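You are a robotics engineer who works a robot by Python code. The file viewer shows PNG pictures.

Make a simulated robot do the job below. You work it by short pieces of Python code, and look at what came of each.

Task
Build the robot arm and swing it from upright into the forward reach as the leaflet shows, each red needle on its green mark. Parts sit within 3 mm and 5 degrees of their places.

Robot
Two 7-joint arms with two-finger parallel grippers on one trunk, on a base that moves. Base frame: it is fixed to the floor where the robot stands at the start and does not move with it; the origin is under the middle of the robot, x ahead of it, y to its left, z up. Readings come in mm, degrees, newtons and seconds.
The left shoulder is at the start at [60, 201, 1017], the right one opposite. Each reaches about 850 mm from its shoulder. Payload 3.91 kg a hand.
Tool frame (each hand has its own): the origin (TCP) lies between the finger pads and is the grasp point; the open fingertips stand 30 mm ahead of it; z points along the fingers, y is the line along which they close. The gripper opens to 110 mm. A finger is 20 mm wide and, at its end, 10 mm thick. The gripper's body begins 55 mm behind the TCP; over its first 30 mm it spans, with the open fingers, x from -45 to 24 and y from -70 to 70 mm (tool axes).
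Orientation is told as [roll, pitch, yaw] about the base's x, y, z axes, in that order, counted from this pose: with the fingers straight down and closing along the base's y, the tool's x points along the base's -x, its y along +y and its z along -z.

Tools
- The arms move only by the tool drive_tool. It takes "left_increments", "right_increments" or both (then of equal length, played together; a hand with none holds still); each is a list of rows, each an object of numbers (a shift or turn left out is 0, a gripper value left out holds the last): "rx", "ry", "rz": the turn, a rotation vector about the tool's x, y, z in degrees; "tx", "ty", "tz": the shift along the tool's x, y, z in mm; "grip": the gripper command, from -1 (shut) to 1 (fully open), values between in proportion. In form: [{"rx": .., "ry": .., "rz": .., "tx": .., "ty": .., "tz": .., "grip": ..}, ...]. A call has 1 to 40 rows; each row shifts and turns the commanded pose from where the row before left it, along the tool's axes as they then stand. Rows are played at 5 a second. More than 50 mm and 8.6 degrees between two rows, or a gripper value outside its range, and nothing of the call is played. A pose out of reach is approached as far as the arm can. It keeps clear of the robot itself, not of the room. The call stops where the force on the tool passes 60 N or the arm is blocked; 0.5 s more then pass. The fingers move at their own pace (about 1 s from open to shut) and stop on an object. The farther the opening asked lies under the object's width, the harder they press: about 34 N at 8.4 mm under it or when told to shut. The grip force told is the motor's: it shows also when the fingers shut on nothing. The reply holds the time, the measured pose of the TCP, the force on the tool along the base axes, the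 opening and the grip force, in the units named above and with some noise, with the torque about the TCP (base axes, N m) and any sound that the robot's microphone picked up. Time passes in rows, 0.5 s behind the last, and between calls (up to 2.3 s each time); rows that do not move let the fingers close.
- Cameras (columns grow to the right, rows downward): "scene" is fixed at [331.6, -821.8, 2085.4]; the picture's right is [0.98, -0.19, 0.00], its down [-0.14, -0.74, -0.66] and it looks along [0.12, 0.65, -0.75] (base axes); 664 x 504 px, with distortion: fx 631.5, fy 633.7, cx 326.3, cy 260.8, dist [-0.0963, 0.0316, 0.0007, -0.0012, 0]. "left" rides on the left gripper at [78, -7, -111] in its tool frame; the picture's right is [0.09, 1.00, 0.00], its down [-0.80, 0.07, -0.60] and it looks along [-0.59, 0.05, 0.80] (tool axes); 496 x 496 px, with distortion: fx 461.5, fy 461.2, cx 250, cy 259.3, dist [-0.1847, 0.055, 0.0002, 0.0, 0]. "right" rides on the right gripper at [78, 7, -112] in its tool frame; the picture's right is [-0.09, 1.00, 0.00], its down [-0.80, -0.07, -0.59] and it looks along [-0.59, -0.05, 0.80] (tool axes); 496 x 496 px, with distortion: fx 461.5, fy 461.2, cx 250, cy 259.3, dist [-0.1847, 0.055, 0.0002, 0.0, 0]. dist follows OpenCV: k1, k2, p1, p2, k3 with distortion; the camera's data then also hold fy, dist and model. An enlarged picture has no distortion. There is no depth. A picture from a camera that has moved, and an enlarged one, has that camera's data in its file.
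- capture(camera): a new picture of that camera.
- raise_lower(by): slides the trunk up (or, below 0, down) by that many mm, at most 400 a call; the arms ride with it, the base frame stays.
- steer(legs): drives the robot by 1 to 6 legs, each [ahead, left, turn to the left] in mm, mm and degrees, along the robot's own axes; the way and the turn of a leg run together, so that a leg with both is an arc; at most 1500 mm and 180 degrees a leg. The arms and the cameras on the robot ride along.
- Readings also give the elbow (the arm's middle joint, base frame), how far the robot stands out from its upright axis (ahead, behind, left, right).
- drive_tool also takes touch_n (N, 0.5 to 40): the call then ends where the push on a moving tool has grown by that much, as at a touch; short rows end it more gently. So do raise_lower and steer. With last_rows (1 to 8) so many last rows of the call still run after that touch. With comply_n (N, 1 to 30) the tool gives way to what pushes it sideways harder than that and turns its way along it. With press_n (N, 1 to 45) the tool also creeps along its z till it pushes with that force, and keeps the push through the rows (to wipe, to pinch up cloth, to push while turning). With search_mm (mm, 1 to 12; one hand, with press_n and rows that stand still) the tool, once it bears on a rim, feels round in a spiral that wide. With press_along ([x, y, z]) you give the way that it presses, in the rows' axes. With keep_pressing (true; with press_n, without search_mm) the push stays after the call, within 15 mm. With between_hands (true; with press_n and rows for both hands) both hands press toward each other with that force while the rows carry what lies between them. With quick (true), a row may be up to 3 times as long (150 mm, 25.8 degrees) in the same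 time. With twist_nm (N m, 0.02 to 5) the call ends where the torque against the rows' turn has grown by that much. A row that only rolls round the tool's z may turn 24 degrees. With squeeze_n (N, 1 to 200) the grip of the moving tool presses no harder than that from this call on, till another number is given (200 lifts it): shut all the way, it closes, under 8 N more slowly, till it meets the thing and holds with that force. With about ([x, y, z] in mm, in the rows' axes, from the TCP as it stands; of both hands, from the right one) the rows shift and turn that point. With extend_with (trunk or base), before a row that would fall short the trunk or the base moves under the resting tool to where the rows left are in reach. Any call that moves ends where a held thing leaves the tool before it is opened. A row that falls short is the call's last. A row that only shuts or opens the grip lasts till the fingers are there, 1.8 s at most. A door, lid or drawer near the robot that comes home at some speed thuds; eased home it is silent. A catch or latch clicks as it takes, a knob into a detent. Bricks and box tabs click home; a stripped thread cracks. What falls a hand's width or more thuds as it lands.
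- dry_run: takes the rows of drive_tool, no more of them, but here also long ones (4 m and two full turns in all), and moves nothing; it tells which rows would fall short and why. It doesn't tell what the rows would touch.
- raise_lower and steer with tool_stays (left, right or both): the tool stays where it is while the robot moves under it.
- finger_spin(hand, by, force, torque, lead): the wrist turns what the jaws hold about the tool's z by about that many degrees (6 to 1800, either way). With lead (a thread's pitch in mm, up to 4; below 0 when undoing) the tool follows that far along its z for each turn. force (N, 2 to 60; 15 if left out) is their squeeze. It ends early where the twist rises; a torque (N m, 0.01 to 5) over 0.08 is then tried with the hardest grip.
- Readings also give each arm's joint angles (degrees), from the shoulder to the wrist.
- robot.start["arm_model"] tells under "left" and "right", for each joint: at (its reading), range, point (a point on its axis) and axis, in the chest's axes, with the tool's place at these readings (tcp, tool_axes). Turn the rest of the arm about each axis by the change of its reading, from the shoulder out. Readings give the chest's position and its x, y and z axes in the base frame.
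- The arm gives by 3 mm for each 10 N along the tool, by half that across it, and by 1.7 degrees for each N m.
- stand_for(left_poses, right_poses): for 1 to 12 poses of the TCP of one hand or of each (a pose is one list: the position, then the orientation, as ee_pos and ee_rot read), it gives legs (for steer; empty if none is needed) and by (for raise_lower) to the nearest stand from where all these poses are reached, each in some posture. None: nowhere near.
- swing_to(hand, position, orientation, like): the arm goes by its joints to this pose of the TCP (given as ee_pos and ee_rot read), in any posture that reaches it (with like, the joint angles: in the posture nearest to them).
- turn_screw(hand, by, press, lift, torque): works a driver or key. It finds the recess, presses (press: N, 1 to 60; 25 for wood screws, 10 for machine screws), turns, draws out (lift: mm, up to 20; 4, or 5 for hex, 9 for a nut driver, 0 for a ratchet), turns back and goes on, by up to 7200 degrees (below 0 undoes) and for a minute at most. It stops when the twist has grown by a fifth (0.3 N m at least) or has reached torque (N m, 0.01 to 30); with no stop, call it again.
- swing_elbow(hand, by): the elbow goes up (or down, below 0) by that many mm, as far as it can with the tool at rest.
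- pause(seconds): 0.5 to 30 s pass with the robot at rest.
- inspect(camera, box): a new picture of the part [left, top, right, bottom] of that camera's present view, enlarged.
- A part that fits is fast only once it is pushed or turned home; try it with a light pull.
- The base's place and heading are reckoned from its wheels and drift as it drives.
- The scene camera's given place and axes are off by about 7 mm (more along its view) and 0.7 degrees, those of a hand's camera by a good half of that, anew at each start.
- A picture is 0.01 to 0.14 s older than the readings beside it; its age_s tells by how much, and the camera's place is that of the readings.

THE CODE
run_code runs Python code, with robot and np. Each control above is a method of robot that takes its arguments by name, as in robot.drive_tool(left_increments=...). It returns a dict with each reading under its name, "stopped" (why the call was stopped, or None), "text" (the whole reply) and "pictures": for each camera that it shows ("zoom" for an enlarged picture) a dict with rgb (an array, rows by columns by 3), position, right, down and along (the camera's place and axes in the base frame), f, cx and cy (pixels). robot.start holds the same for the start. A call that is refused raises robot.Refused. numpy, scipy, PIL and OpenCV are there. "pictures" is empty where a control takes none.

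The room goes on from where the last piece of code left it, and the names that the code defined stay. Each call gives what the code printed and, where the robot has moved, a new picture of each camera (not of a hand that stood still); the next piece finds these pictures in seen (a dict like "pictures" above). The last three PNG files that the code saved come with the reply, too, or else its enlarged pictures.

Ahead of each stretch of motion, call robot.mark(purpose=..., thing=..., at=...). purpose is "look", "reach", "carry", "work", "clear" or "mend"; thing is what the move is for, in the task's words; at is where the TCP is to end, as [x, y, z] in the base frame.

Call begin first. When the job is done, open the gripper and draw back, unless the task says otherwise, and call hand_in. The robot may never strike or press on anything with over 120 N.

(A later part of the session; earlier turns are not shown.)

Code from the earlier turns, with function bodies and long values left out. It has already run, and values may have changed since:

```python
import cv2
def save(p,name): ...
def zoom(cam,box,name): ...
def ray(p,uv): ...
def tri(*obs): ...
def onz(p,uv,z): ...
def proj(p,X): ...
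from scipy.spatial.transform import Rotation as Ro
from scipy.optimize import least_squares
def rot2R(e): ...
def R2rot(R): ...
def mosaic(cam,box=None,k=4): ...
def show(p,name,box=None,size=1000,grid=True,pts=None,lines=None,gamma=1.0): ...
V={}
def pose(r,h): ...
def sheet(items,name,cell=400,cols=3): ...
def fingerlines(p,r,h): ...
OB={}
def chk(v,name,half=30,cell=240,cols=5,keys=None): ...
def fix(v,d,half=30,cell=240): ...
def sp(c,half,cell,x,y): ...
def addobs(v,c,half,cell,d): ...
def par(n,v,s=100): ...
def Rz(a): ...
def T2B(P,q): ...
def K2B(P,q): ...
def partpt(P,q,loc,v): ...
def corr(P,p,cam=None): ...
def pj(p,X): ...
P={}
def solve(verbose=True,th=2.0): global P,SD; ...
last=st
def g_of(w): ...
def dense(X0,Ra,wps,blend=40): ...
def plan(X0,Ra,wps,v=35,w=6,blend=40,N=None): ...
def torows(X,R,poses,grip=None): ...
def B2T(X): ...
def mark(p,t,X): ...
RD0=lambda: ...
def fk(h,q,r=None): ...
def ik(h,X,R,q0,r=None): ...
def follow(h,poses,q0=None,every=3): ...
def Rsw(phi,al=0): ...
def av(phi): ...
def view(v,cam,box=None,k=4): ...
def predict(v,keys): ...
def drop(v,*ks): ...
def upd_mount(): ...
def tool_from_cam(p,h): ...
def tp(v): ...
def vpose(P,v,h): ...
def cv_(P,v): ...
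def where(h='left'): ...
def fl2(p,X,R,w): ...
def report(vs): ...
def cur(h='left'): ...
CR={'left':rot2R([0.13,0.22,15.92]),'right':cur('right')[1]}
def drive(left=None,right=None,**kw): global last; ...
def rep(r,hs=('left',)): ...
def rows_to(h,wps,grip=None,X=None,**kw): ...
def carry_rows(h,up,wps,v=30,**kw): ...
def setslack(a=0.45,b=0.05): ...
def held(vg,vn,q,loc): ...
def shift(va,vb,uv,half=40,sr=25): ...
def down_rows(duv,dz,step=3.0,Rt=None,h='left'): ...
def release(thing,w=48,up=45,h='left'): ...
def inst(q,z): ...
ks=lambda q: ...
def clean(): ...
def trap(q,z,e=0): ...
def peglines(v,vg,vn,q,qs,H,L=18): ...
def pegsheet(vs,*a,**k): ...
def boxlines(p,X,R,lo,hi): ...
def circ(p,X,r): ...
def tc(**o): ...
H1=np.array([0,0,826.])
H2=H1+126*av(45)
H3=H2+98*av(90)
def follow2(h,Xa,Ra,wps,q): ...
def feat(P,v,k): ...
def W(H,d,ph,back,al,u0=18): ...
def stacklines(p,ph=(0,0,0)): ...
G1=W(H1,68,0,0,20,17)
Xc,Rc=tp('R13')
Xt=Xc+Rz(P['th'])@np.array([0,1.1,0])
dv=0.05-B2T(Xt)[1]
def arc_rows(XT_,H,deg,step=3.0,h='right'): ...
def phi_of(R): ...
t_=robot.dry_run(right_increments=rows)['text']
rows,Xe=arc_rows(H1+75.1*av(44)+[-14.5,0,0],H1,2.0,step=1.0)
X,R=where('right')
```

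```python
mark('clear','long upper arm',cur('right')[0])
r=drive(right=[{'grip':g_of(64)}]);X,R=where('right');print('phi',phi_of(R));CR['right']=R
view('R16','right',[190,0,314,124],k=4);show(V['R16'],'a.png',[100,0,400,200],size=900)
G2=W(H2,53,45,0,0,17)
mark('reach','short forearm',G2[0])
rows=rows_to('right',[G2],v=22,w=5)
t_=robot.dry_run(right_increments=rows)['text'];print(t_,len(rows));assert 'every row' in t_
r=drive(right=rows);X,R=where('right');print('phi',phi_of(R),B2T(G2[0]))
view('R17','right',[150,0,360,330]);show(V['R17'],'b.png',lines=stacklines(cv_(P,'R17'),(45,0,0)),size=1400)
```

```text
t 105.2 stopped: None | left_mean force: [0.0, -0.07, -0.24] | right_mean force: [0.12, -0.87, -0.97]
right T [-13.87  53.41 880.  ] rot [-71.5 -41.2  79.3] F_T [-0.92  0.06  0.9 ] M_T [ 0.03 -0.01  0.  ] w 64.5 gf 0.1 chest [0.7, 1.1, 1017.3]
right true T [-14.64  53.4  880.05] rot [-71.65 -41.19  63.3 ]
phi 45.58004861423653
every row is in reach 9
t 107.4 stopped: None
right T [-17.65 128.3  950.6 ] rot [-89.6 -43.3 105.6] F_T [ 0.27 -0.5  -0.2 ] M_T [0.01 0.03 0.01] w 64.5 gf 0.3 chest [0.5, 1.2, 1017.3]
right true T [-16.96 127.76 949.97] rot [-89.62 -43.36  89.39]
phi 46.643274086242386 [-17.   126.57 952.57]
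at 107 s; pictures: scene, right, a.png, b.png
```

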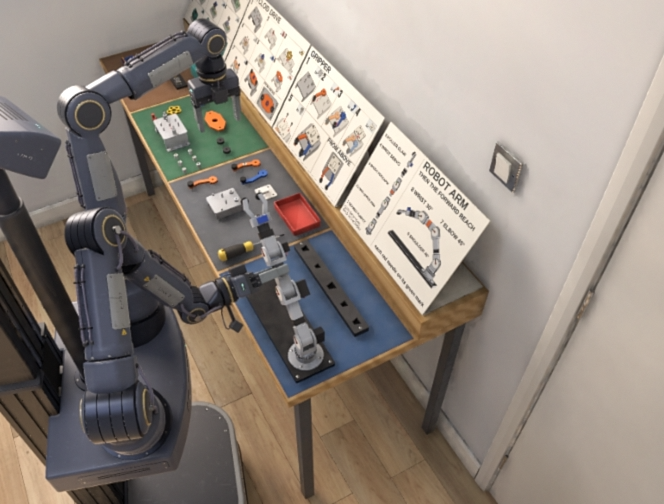

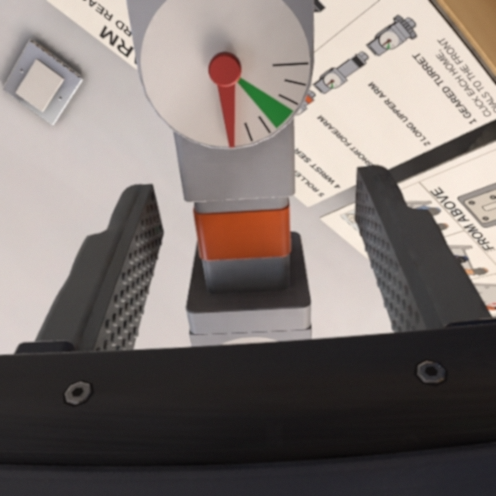

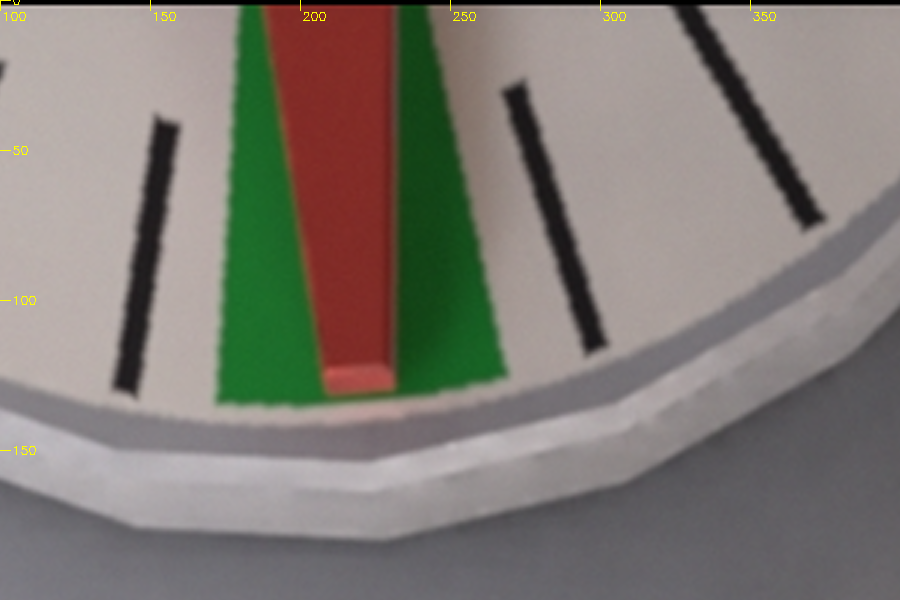

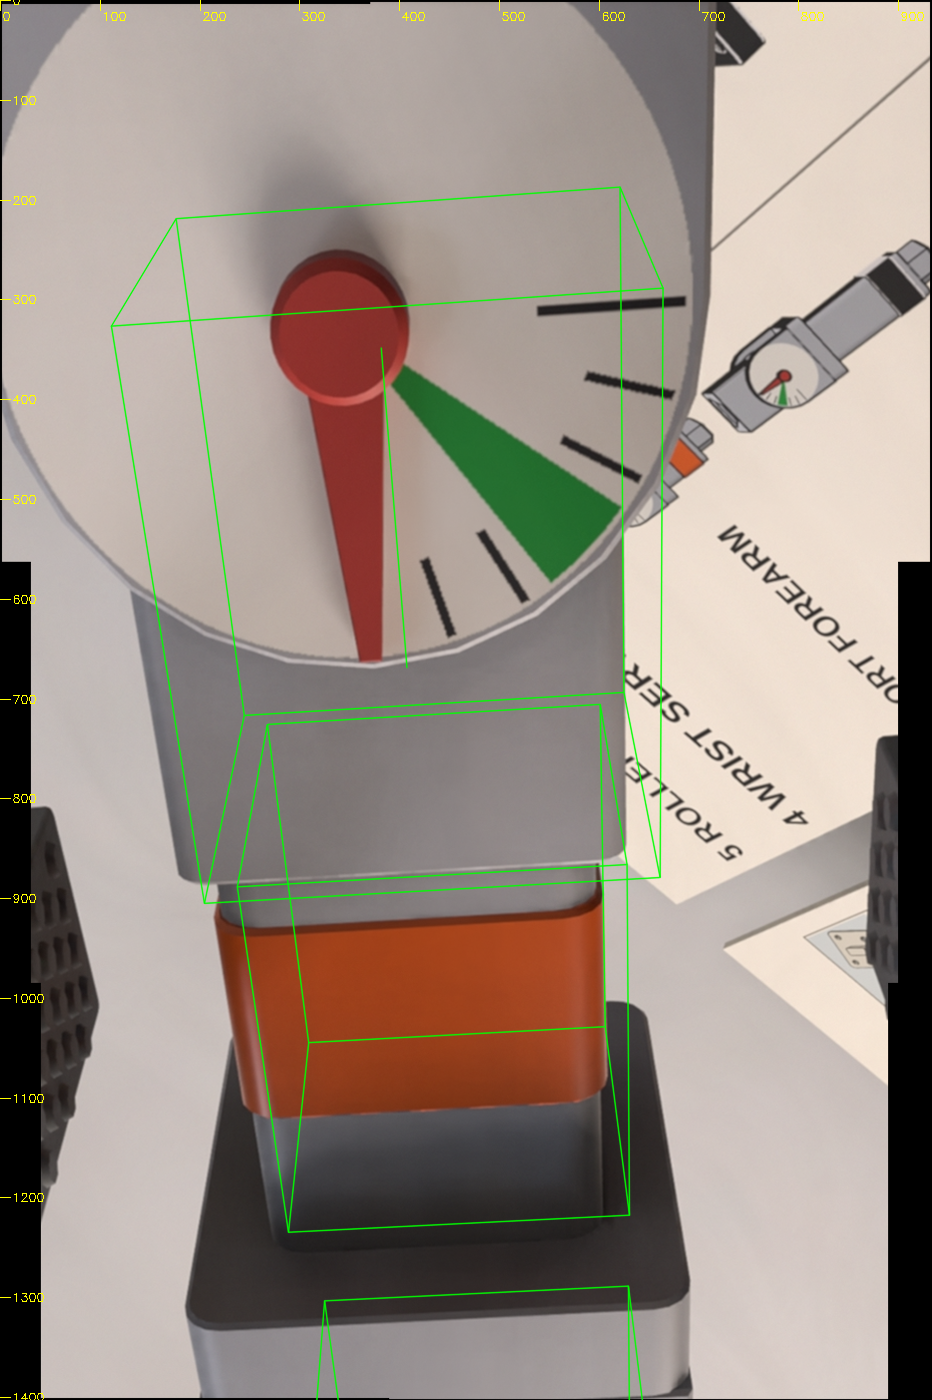

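```python
def onu(v,uv,u):
    o,d=ray(cv_(P,v),uv);o=B2T(o);d=Rz(P['th']).T@d;return o+d*(u-o[0])/d[0]
def ang(a,b): d=b-a;return np.degrees(np.arctan2(d[1],d[2]))
def fitdial(v,pts,u=-21.3):
    A=np.array([a for a,_ in pts]);Q=np.array([onu(v,uv,u)[1:] for _,uv in pts])
    f=lambda x:(x[:2]+x[2]*np.stack([np.sin(np.radians(A+x[3])),np.cos(np.radians(A+x[3]))],1)-Q).ravel()
    s=min([least_squares(f,np.r_[Q.mean(0),17,a0],bounds=([-1e4,-1e4,5,-360],[1e4,1e4,30,360])) for a0 in(0,60,120)],key=lambda s:s.cost);return s.x,np.abs(s.fun).max()
hub=onu('R17',(335,334),-23.7);print('hub',hub,H2)
print(fitdial('R17',[(15,(452,635)),(30,(526,601)),(60,(640,479)),(75,(674,395)),(90,(686,301))]))
print('90 tick',ang(onu('R17',(537,311),-21.3),onu('R17',(686,301),-21.3))-90,'block edge',ang(onu('R17',(200,885),-15),onu('R17',(605,861),-15))-90)
print('block top mid',(onu('R17',(179,886),-15)+onu('R17',(627,860),-15))/2,H2+36*av(45),np.linalg.norm(onu('R17',(179,886),-15)-onu('R17',(627,860),-15)))
Xc,Rc=tp('R17');print(B2T(Xc),phi_of(Rc))
view('S15','scene',[205,200,325,385],k=6)
p=cv_(P,'S15')
def hubs(ph):
    H=[H1,H1+126*av(ph[0])];H.append(H[1]+98*av(ph[0]+ph[1]));a=sum(ph)
    return [T2B(P,h+[-23.7,0,0]) for h in H]+[T2B(P,H[2]+136.4*av(a)-4*av(a+90)+[u,0,0]) for u in(-24,24)]
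def hubsheet(v,ph,name):
    p=cv_(P,v);A=pj(p,np.array(hubs(ph)));B=pj(p,np.array(hubs([ph[0]+1,ph[1],ph[2]])))
    sheet([(V[v],a,25,dict(pts=[a],lines=[[a,b]],grid=False)) for a,b in zip(A,B)],name,cell=250,cols=5)
hubsheet('S15',(45,0,0),'a.png')
```

```text
hub [-23.7   86.92 916.13] [  0.   89.1 915.1]
(array([ 87.25, 915.97,  17.45,  44.88]), np.float64(0.042794177344035234))
90 tick 44.919512935082736 block edge 45.128013128181095
block top mid [-15.   112.19 940.78] [  0.   114.55 940.55] 29.24868180009831
[-16.27 126.71 949.75] 46.6156834708943
at 107 s; pictures: a.png
```

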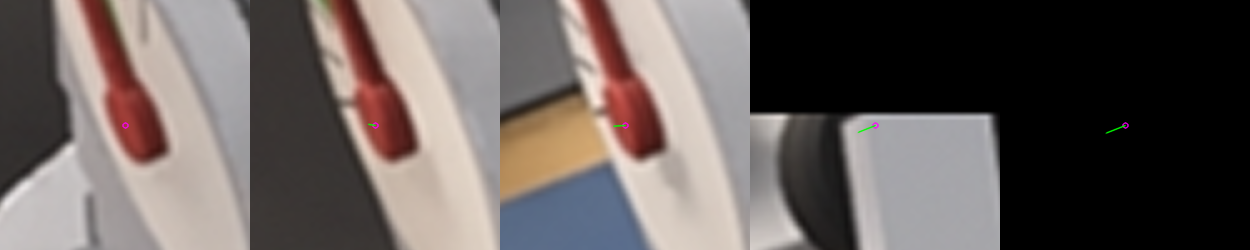

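```python
Xt=T2B(P,[-16.7,H2[1]+39.7,H2[2]+33.85]);CR['right']=cur('right')[1]
r=drive(right=torows(Xt,CR['right'],plan(Xt,CR['right'],[G2],N=2),34));X,R=where('right');print('phi',phi_of(R))
def hubfind(v):
    im=V[v]['rgb'].astype(float);m=((im[...,0]>1.8*im[...,1])&(im[...,0]>1.8*im[...,2])&(im[...,2]>0.6*im[...,1])).astype('uint8')
    d=cv2.GaussianBlur(cv2.distanceTransform(cv2.morphologyEx(m,cv2.MORPH_CLOSE,np.ones((7,7))),cv2.DIST_L2,5),(0,0),4);y,x=np.unravel_index(d.argmax(),d.shape);return (x,y)
def rel(v,ph):
    uv=hubfind(v);hb=onu(v,uv,-22.7);Xc,Rc=tp(v);d=B2T(Xc)-hb;print(v,'hub px',uv,'hub',hb,'along',d@av(ph),'lat',d@av(ph+90),'phi',phi_of(Rc),'u',B2T(Xc)[0]);return d@av(ph),d@av(ph+90)
rel('R17',45)
view('R18','right',[170,20,320,170]);rel('R18',45);show(V['R18'],'a.png',size=600)
```

```text
t 108.3 stopped: None
right T [-16.32 126.04 952.2 ] rot [-89.9 -45.3 106.1] F_T [-0.3  0.4  0.5] M_T [-0.01 -0.04  0.  ] w 34.4 gf 0.0 chest [0.5, 1.2, 1017.3]
right true T [-17.2  125.88 952.13] rot [-89.85 -45.18  89.78]
phi 44.81629764428913
R17 hub px (np.int64(340), np.int64(331)) hub [-22.7   87.13 916.06] along 51.80787537878971 lat 4.170287306647819 phi 46.6156834708943 u -16.2677702589388
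R18 hub px (np.int64(294), np.int64(208)) hub [-22.7   88.35 914.6 ] along 52.53012036196646 lat 0.09093363561442905 phi 44.87454143595772 u -17.474599369767496
at 108 s; pictures: scene, right, a.png
```

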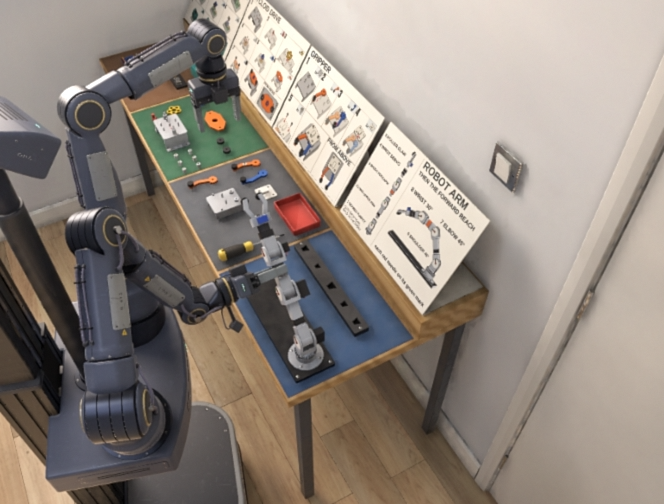

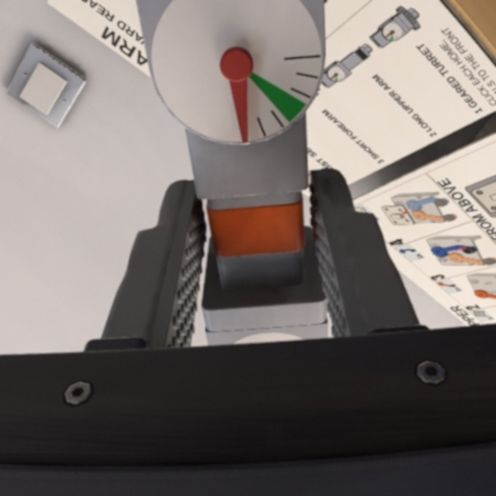

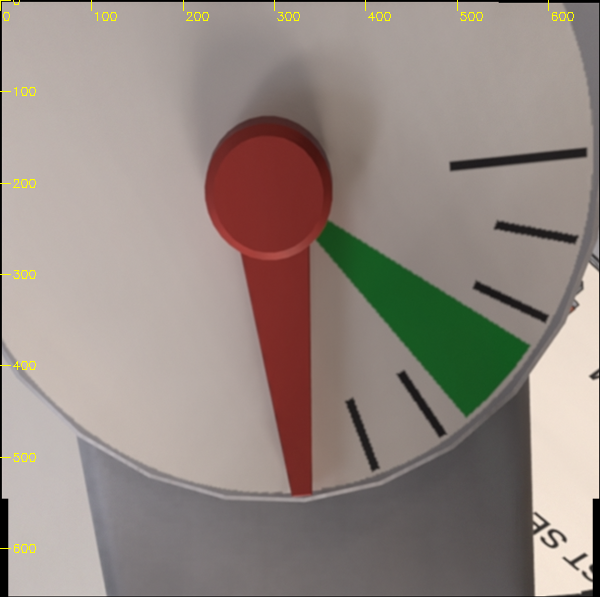

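```python
r=drive(right=[{'grip':-1}])
assert 22<r['right_grip_width']<29 and np.linalg.norm(r['right_contact_force'])<8
rows,Xe=arc_rows(H2+52.8*av(45)+[-17,0,0],H2,46)
t_=robot.dry_run(right_increments=rows)['text'];print(t_,len(rows));assert 'every row' in t_
mark('work','elbow',Xe)
r=drive(right=rows,touch_n=25);X,R=where('right');print('phi',phi_of(R),B2T(Xe))
view('R19','right',[140,0,340,220]);view('S16','scene',[195,215,325,385],k=6);rel('R19',90)
show(V['R19'],'a.png',[0,0,1000,1000]);show(V['S16'],'b.png',lines=stacklines(cv_(P,'S16'),(45,45,0)),size=1200);hubsheet('S16',(45,45,0),'c.png')
```

```text
t 109.3 stopped: None | left_mean force: [-0.19, 0.16, -0.23] | right_mean force: [-0.05, 0.12, 0.04]
right T [-16.53 126.41 952.4 ] rot [-89.9 -45.3 106. ] F_T [-1.22 -0.27  0.2 ] M_T [ 0.03 -0.01 -0.01] w 25.9 gf 34.2 chest [0.5, 1.2, 1017.3]
every row is in reach 18
t 113.2 stopped: None
right T [-16.78 142.1  914.  ] rot [-90.3   0.1 106. ] F_T [-2.28  1.49 -0.6 ] M_T [ 0.23  0.01 -0.01] w 25.9 gf 34.0 chest [1.1, 1.9, 1016.0]
right true T [-16.79 141.95 914.02] rot [-90.26   0.23  89.87]
phi 90.23362970798485 [-17.   141.89 914.17]
R19 hub px (np.int64(433), np.int64(297)) hub [-22.7   88.1  913.96] along 53.25142144877586 lat 0.3555650189075615 phi 90.30016190027342 u -16.857231504508366
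at 113 s; pictures: scene, right, a.png, b.png, c.png
```

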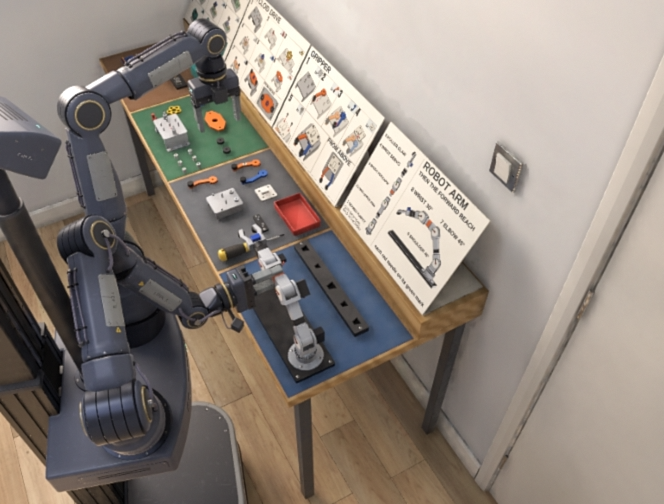

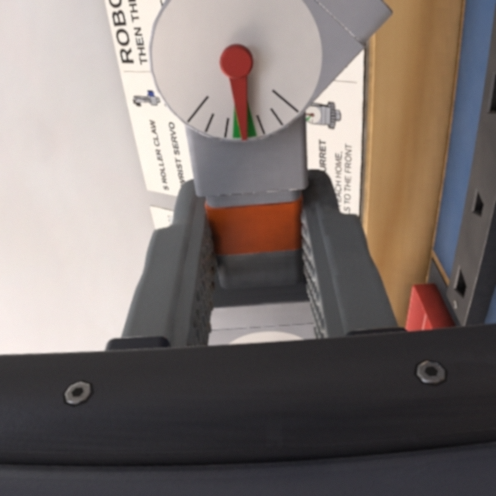

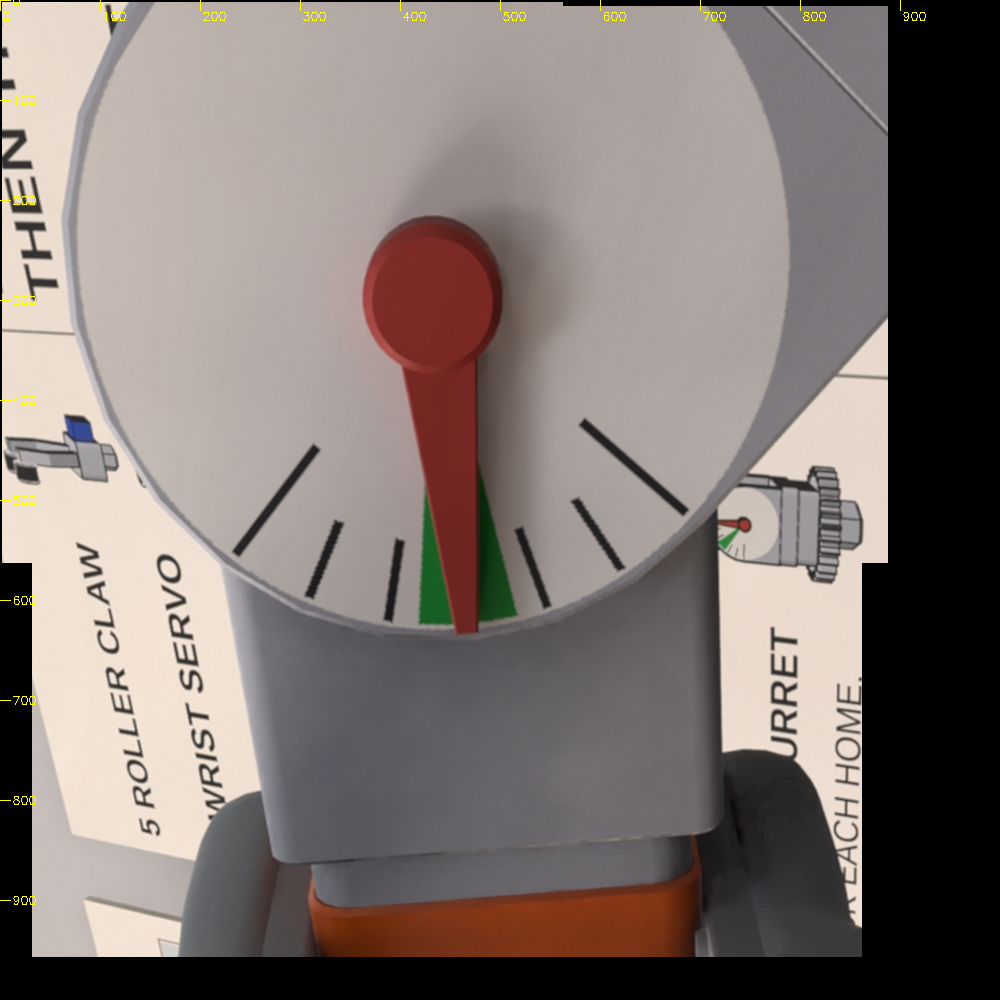

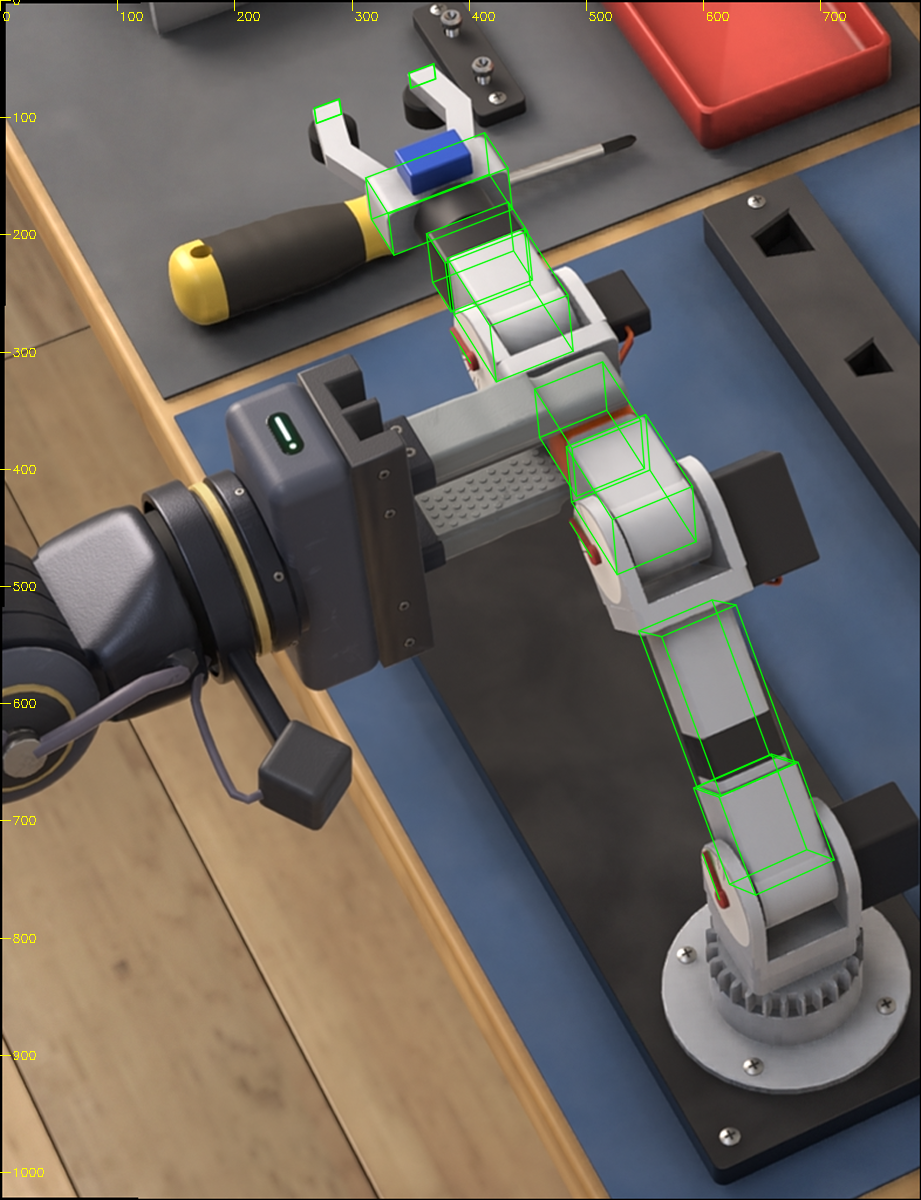

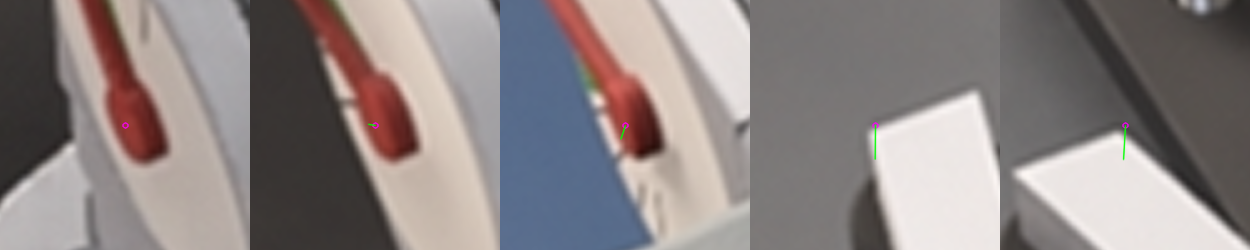

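```python
print(fitdial('R19',[(0,(236,554)),(15,(309,598)),(30,(388,620)),(60,(548,607)),(75,(622,569)),(90,(686,513))]),'block',ang(onu('R19',(300,863),-15),onu('R19',(695,833),-15))-90)
mark('clear','short forearm',cur('right')[0])
r=drive(right=[{'grip':g_of(60)}]);X,R=where('right');print('phi',phi_of(R));CR['right']=Rsw(90.85,0)
G3=W(H3,30,90,0,-10,17)
mark('reach','wrist',G3[0])
rows=rows_to('right',[G3],v=22,w=5)
t_=robot.dry_run(right_increments=rows)['text'];print(t_,len(rows));assert 'every row' in t_
r=drive(right=rows);X,R=where('right');print('phi',phi_of(R),B2T(G3[0]),B2T(G3[0])-H3)
view('R20','right',[150,60,360,330]);rel('R20',90);show(V['R20'],'b.png',lines=stacklines(cv_(P,'R20'),(45,45,0)),box=[0,0,1100,1100],size=1100)
```

```text
(array([ 88.23, 913.92,  17.51,  45.3 ]), np.float64(0.0400182384152572)) block 89.93320613406686
t 114.2 stopped: None | left_mean force: [-0.16, -0.03, 0.09] | right_mean force: [-0.95, 0.49, -1.33]
right T [-16.89 141.72 914.9 ] rot [-90.    0.7 106. ] F_T [ 0.19 -0.06 -0.3 ] M_T [-0.02  0.01  0.03] w 59.9 gf 0.0 chest [1.2, 1.7, 1016.1]
right true T [-16.88 141.97 915.47] rot [-90.     0.76  89.84]
phi 90.75760806935202
every row is in reach 6
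t 116.0 stopped: None
right T [-16.4  213.71 914.7 ] rot [-90.1  -0.1 116.2] F_T [-0.11 -0.38  0.1 ] M_T [-0.03 -0.01  0.02] w 59.9 gf 0.0 chest [1.1, 1.8, 1016.4]
right true T [-16.87 213.58 914.64] rot [-90.19  -0.03 100.16]
phi 89.94095084770328 [-16.74 214.14 915.1 ] [-16.74  27.05  -0.  ]
R20 hub px (np.int64(436), np.int64(552)) hub [-22.7  186.8  914.24] along 26.839474319119006 lat -0.818866225913663 phi 89.96937273649539 u -17.208211261133965
at 116 s; pictures: scene, right, b.png
```

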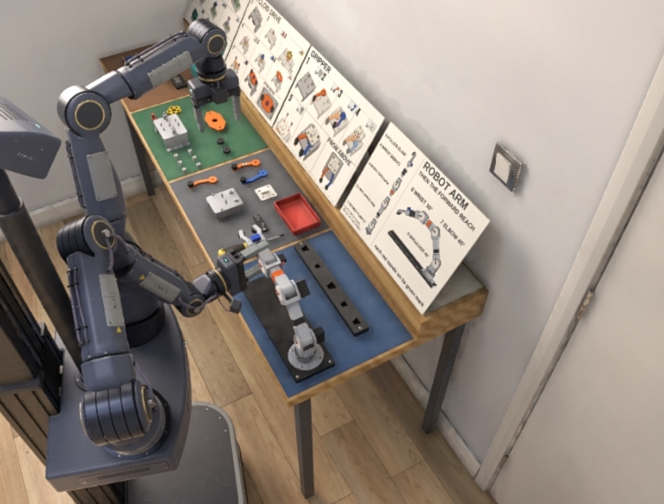

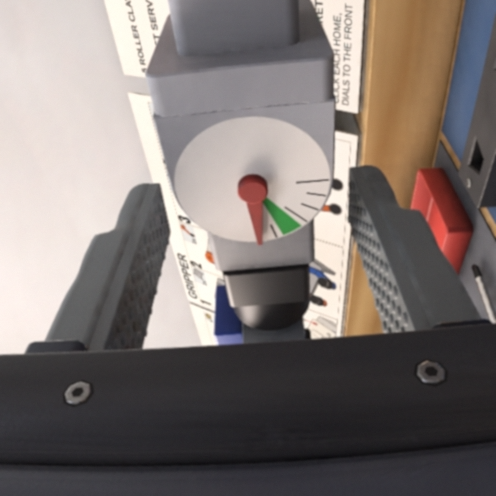

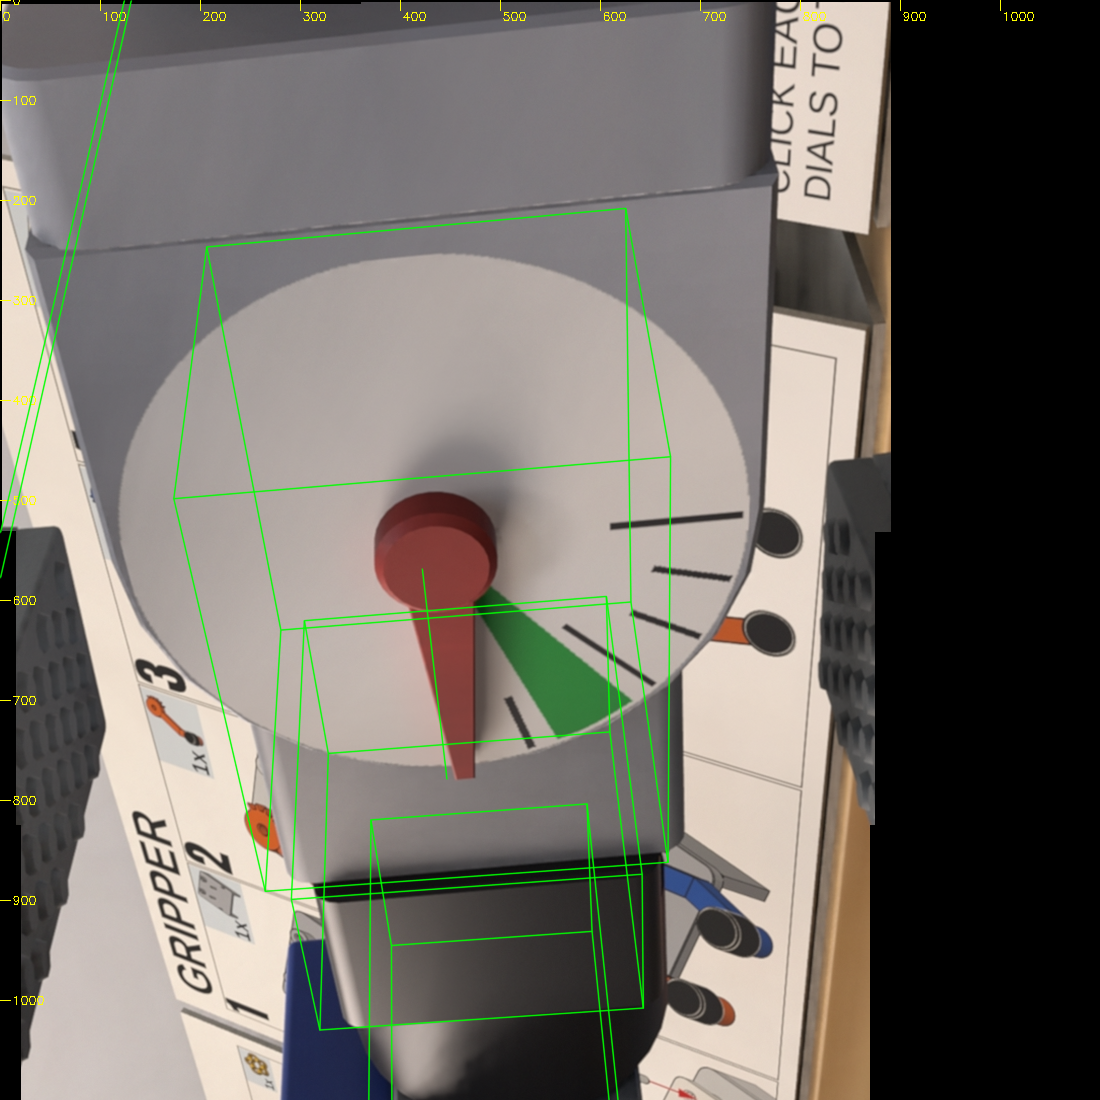

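```python
fd=fitdial('R20',[(15,(532,747)),(45,(654,685)),(60,(700,637)),(75,(731,578)),(90,(743,514))]);print(fd)
a_n=ang(onu('R20',(437,569),-23.7),onu('R20',(465,778),-23.2));bm=(onu('R20',(281,884),-15)+onu('R20',(685,852),-15))/2;hb=onu('R20',(437,569),-23.7)
print('needle',a_n,'block',ang(hb,bm),ang(onu('R20',(315,883),-15),onu('R20',(662,853),-15))-90)
a0=float(np.clip(ang(hb,bm),89.5,91.2))
Xt=T2B(P,H3+26.8*av(90)-0.85*av(180)+[-17,0,0]);TG=H3+26.8*av(a0)+[-17,0,0]
r=drive(right=torows(Xt,CR['right'],[(T2B(P,TG),Rsw(a0,-10))],40)+[{'grip':-1}]);print('phi',phi_of(cur('right')[1]))
assert 27<r['right_grip_width']<31.5 and np.linalg.norm(r['right_contact_force'])<8
rows,Xe=arc_rows(TG,H3,120.6-a0)
t_=robot.dry_run(right_increments=rows)['text'];print(t_,len(rows));assert 'every row' in t_
mark('work','wrist',Xe)
r=drive(right=rows,touch_n=20);X,R=where('right');print('phi',phi_of(R),B2T(Xe))
view('R21','right',[150,80,360,280]);view('S17','scene',[195,215,325,385],k=6);rel('R21',120)
show(V['R21'],'a.png',[0,0,900,900],size=900);show(V['S17'],'b.png',lines=stacklines(cv_(P,'S17'),(45,45,30)),size=1200);hubsheet('S17',(45,45,30),'c.png')
```

```text
(array([187.19, 914.29,  17.69,  90.5 ]), np.float64(0.0883767840483074))
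needle 90.98557893106849 block 90.7186983922423 -268.81090423718877
t 117.0 stopped: None
right T [-16.8 213.4 912.9] rot [-89.9   0.8 116.3] F_T [ 0.37 -0.52  0.3 ] M_T [-0.01 -0.02 -0.01] w 29.5 gf 33.6 chest [1.3, 1.8, 1016.3]
phi 90.87757072907206
every row is in reach 12
t 119.7 stopped: None
right T [-17.03 210.45 899.6 ] rot [-84.3  29.7 117.7] F_T [ 0.82 -2.94  0.1 ] M_T [0.09 0.08 0.05] w 29.5 gf 33.9 chest [1.0, 1.8, 1017.5]
right true T [-17.18 210.49 900.06] rot [-84.32  29.85 101.59]
phi 120.3328808944443 [-17.   210.16 901.45]
R21 hub px (np.int64(418), np.int64(471)) hub [-22.7  187.82 912.4 ] along 25.847350511411022 lat 0.23029019468669243 phi 120.40292609898304 u -17.708317942640726
at 120 s; pictures: scene, right, a.png, b.png, c.png
```

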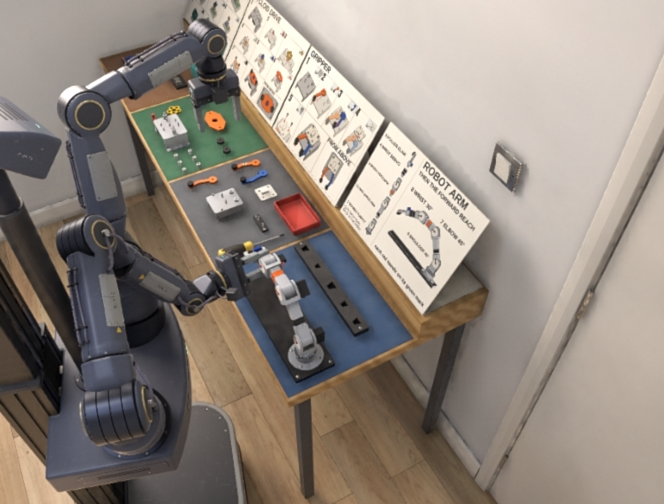

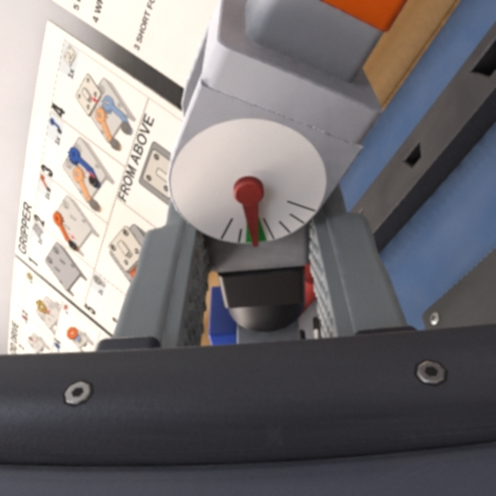

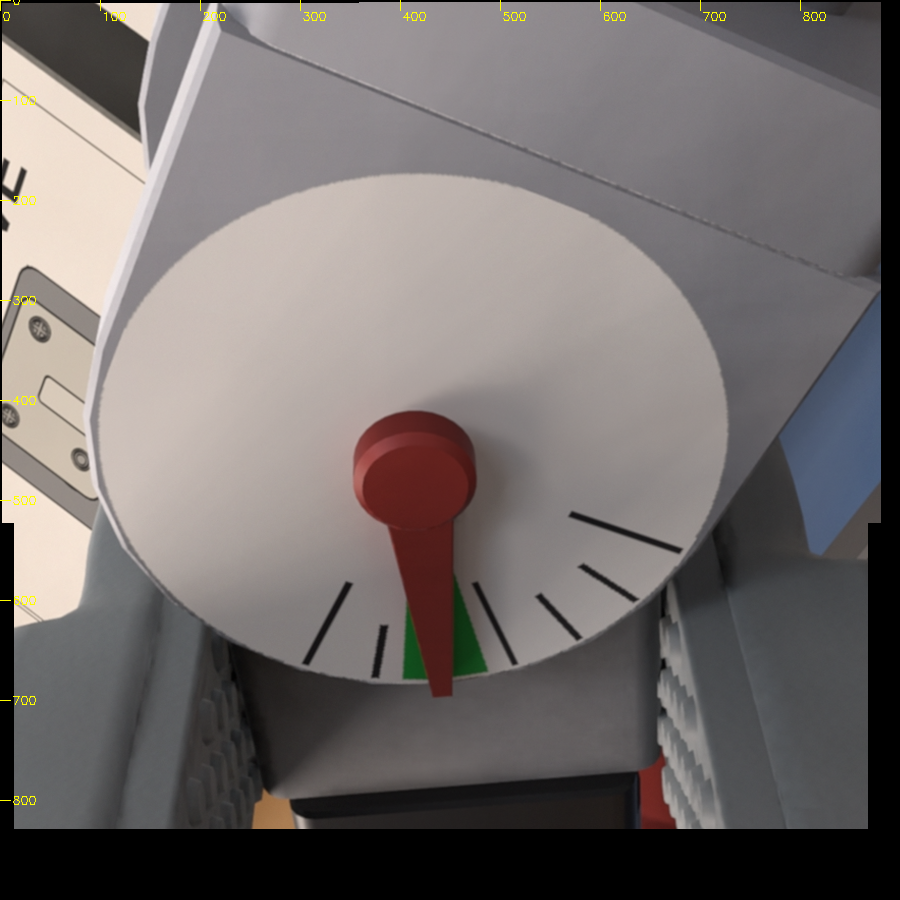

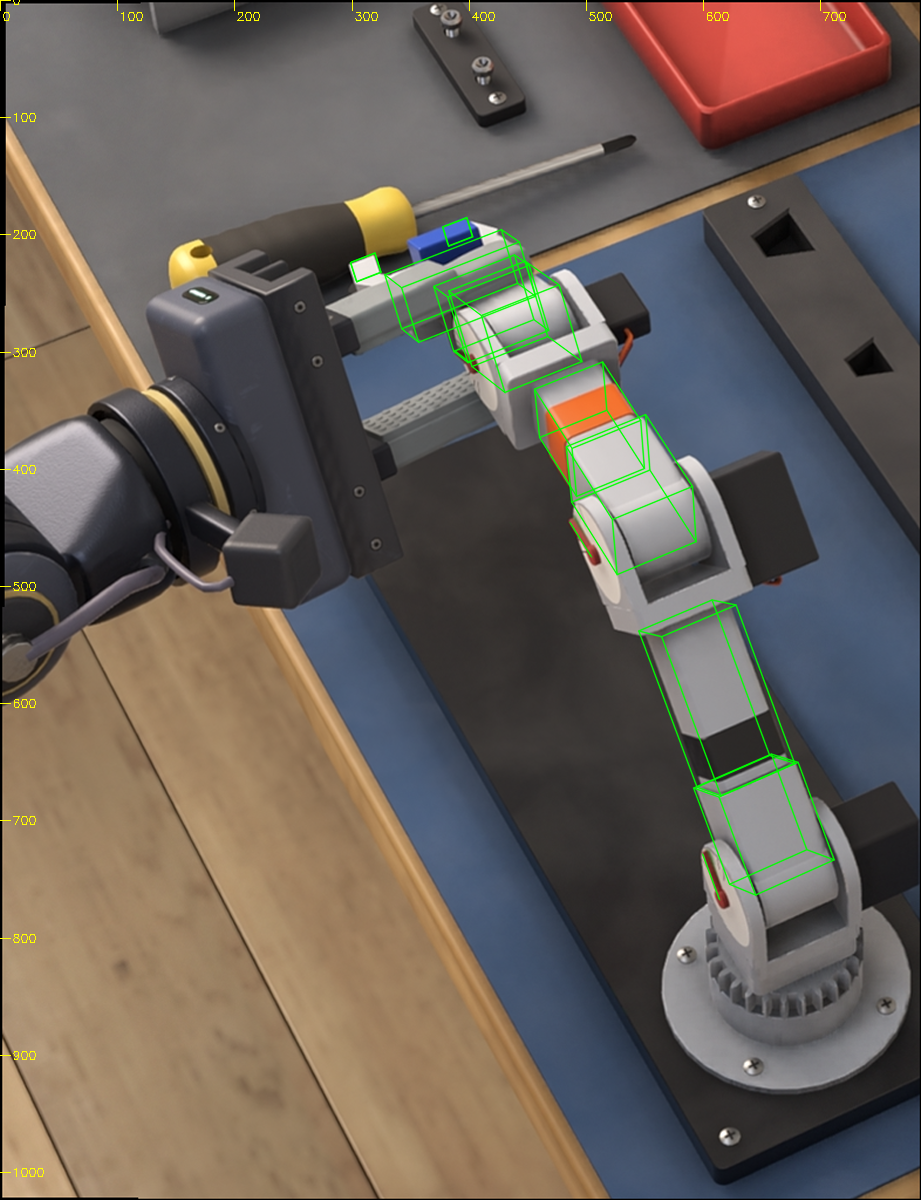

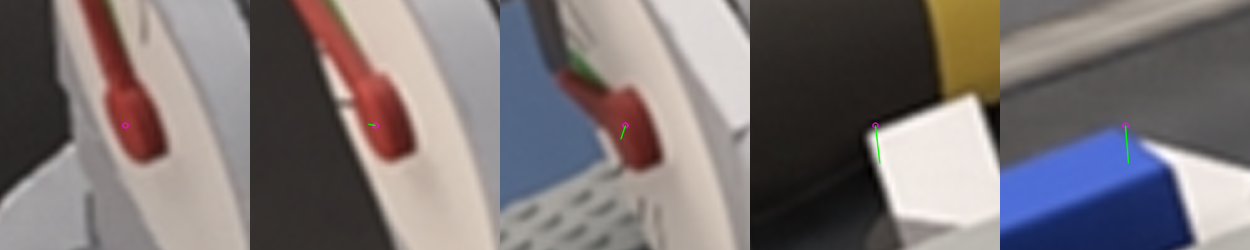

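```python
print(fitdial('R21',[(0,(305,664)),(15,(376,677)),(45,(515,664)),(60,(580,639)),(75,(637,601)),(90,(682,551))]),'needle',ang(onu('R21',(416,487),-23.7),onu('R21',(442,696),-23.2)))
X,R=cur('right');R=CR['right'];Xb=X-52*R[:,2];print(B2T(Xb),B2T(Xb+30*R[:,2]))
cands=[([-85,120,1040],Rsw(100,-10)),([-90,60,1030],Rsw(90,-15)),([-100,0,1010],Rsw(110,-25)),([-80,150,1060],Rsw(120,-10))]
for T_,R_ in cands:
    wps=[(Xb,R),(T2B(P,T_),R_)];rows=rows_to('right',wps,v=25,blend=14)
    print(T_,len(rows),robot.dry_run(right_increments=rows)['text']);follow2('right',X,R,wps,np.array(last['right_joint angles']))
```

```text
(array([188.2 , 912.38,  17.81,  91.58]), np.float64(0.05946195686476585)) needle 120.61718249307899
[-68.38 202.64 904.63] [-38.84 207.17 901.99]
[-85, 120, 1040] 12 every row is in reach
[ -99.   78.  -29.  118.   56.  -57. -111.] 0.0 elbow [   7.   82. 1196.] wrist [155. 105. 923.]
[-98.  47. -38. 136.  40. -59. -99.] 0.0 elbow [  24.  -49. 1318.] wrist [ 163.   17. 1046.]
[-90, 60, 1030] 14 every row is in reach
[ -99.   78.  -29.  118.   56.  -57. -111.] 0.0 elbow [   7.   82. 1196.] wrist [155. 105. 923.]
[-85.  45. -41. 147.  17. -73. -79.] 0.0 elbow [  78.  -57. 1324.] wrist [ 184.  -59. 1030.]
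[-100, 0, 1010] 14 every row is in reach
[ -99.   78.  -29.  118.   56.  -57. -111.] 0.0 elbow [   7.   82. 1196.] wrist [155. 105. 923.]
[-74.  39. -59. 151. -23. -75. -90.] 0.0 elbow [ 118.  -97. 1334.] wrist [ 210. -143. 1040.]
[-80, 150, 1060] 11 every row is in reach
[ -99.   78.  -29.  118.   56.  -57. -111.] 0.0 elbow [   7.   82. 1196.] wrist [155. 105. 923.]
[-106.   47.  -44.  130.   49.  -45. -127.] 0.0 elbow [ -11.  -58. 1316.] wrist [ 159.   51. 1078.]
at 120 s; pictures: scene
```

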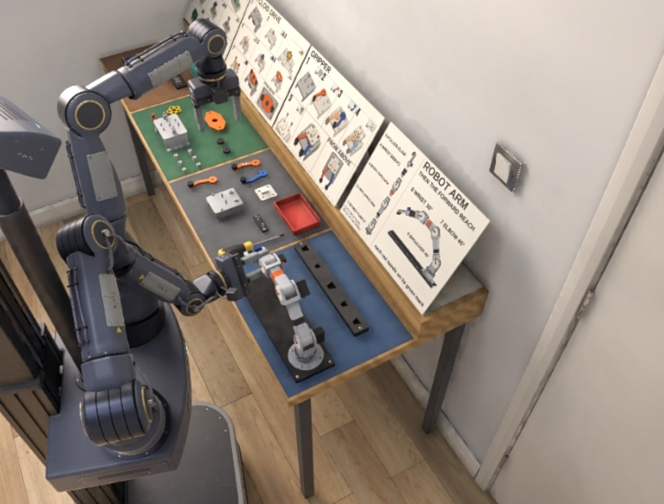

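```python
Xf=T2B(P,[-85,130,1070]);wps=[(Xb,R),(Xf,R)]
rows=[{'grip':g_of(76)}]+rows_to('right',wps,v=22,blend=14)
t_=robot.dry_run(right_increments=rows)['text'];print(t_,len(rows));assert 'every row' in t_
mark('clear','wrist',Xf)
r=drive(right=rows);where('right');print(r['left_grip_width'],r['left_contact_force'])
view('S18','scene',[195,215,345,385],k=6)
show(V['S18'],'a.png',size=1200,grid=False);hubsheet('S18',(45,45,30),'b.png')
p=cv_(P,'S18');A=pj(p,np.array(hubs((45,45,30))))
sheet([(V['S18'],a,55,dict(grid=False)) for a in A[:3]],'c.png',cell=450)
```

```text
every row is in reach 14
t 123.4 stopped: None
right T [ -84.4   129.25 1070.7 ] rot [-84.1  29.8 118. ] F_T [ 0.06  0.19 -0.3 ] M_T [-0.   -0.01 -0.03] w 75.8 gf 0.0 chest [0.8, 1.3, 1017.1]
right true T [ -84.57  130.15 1070.99] rot [-84.15  29.92 101.81]
83.7 [0.2, -0.4, 0.1]
at 123 s; pictures: scene, right, a.png, b.png, c.png
```

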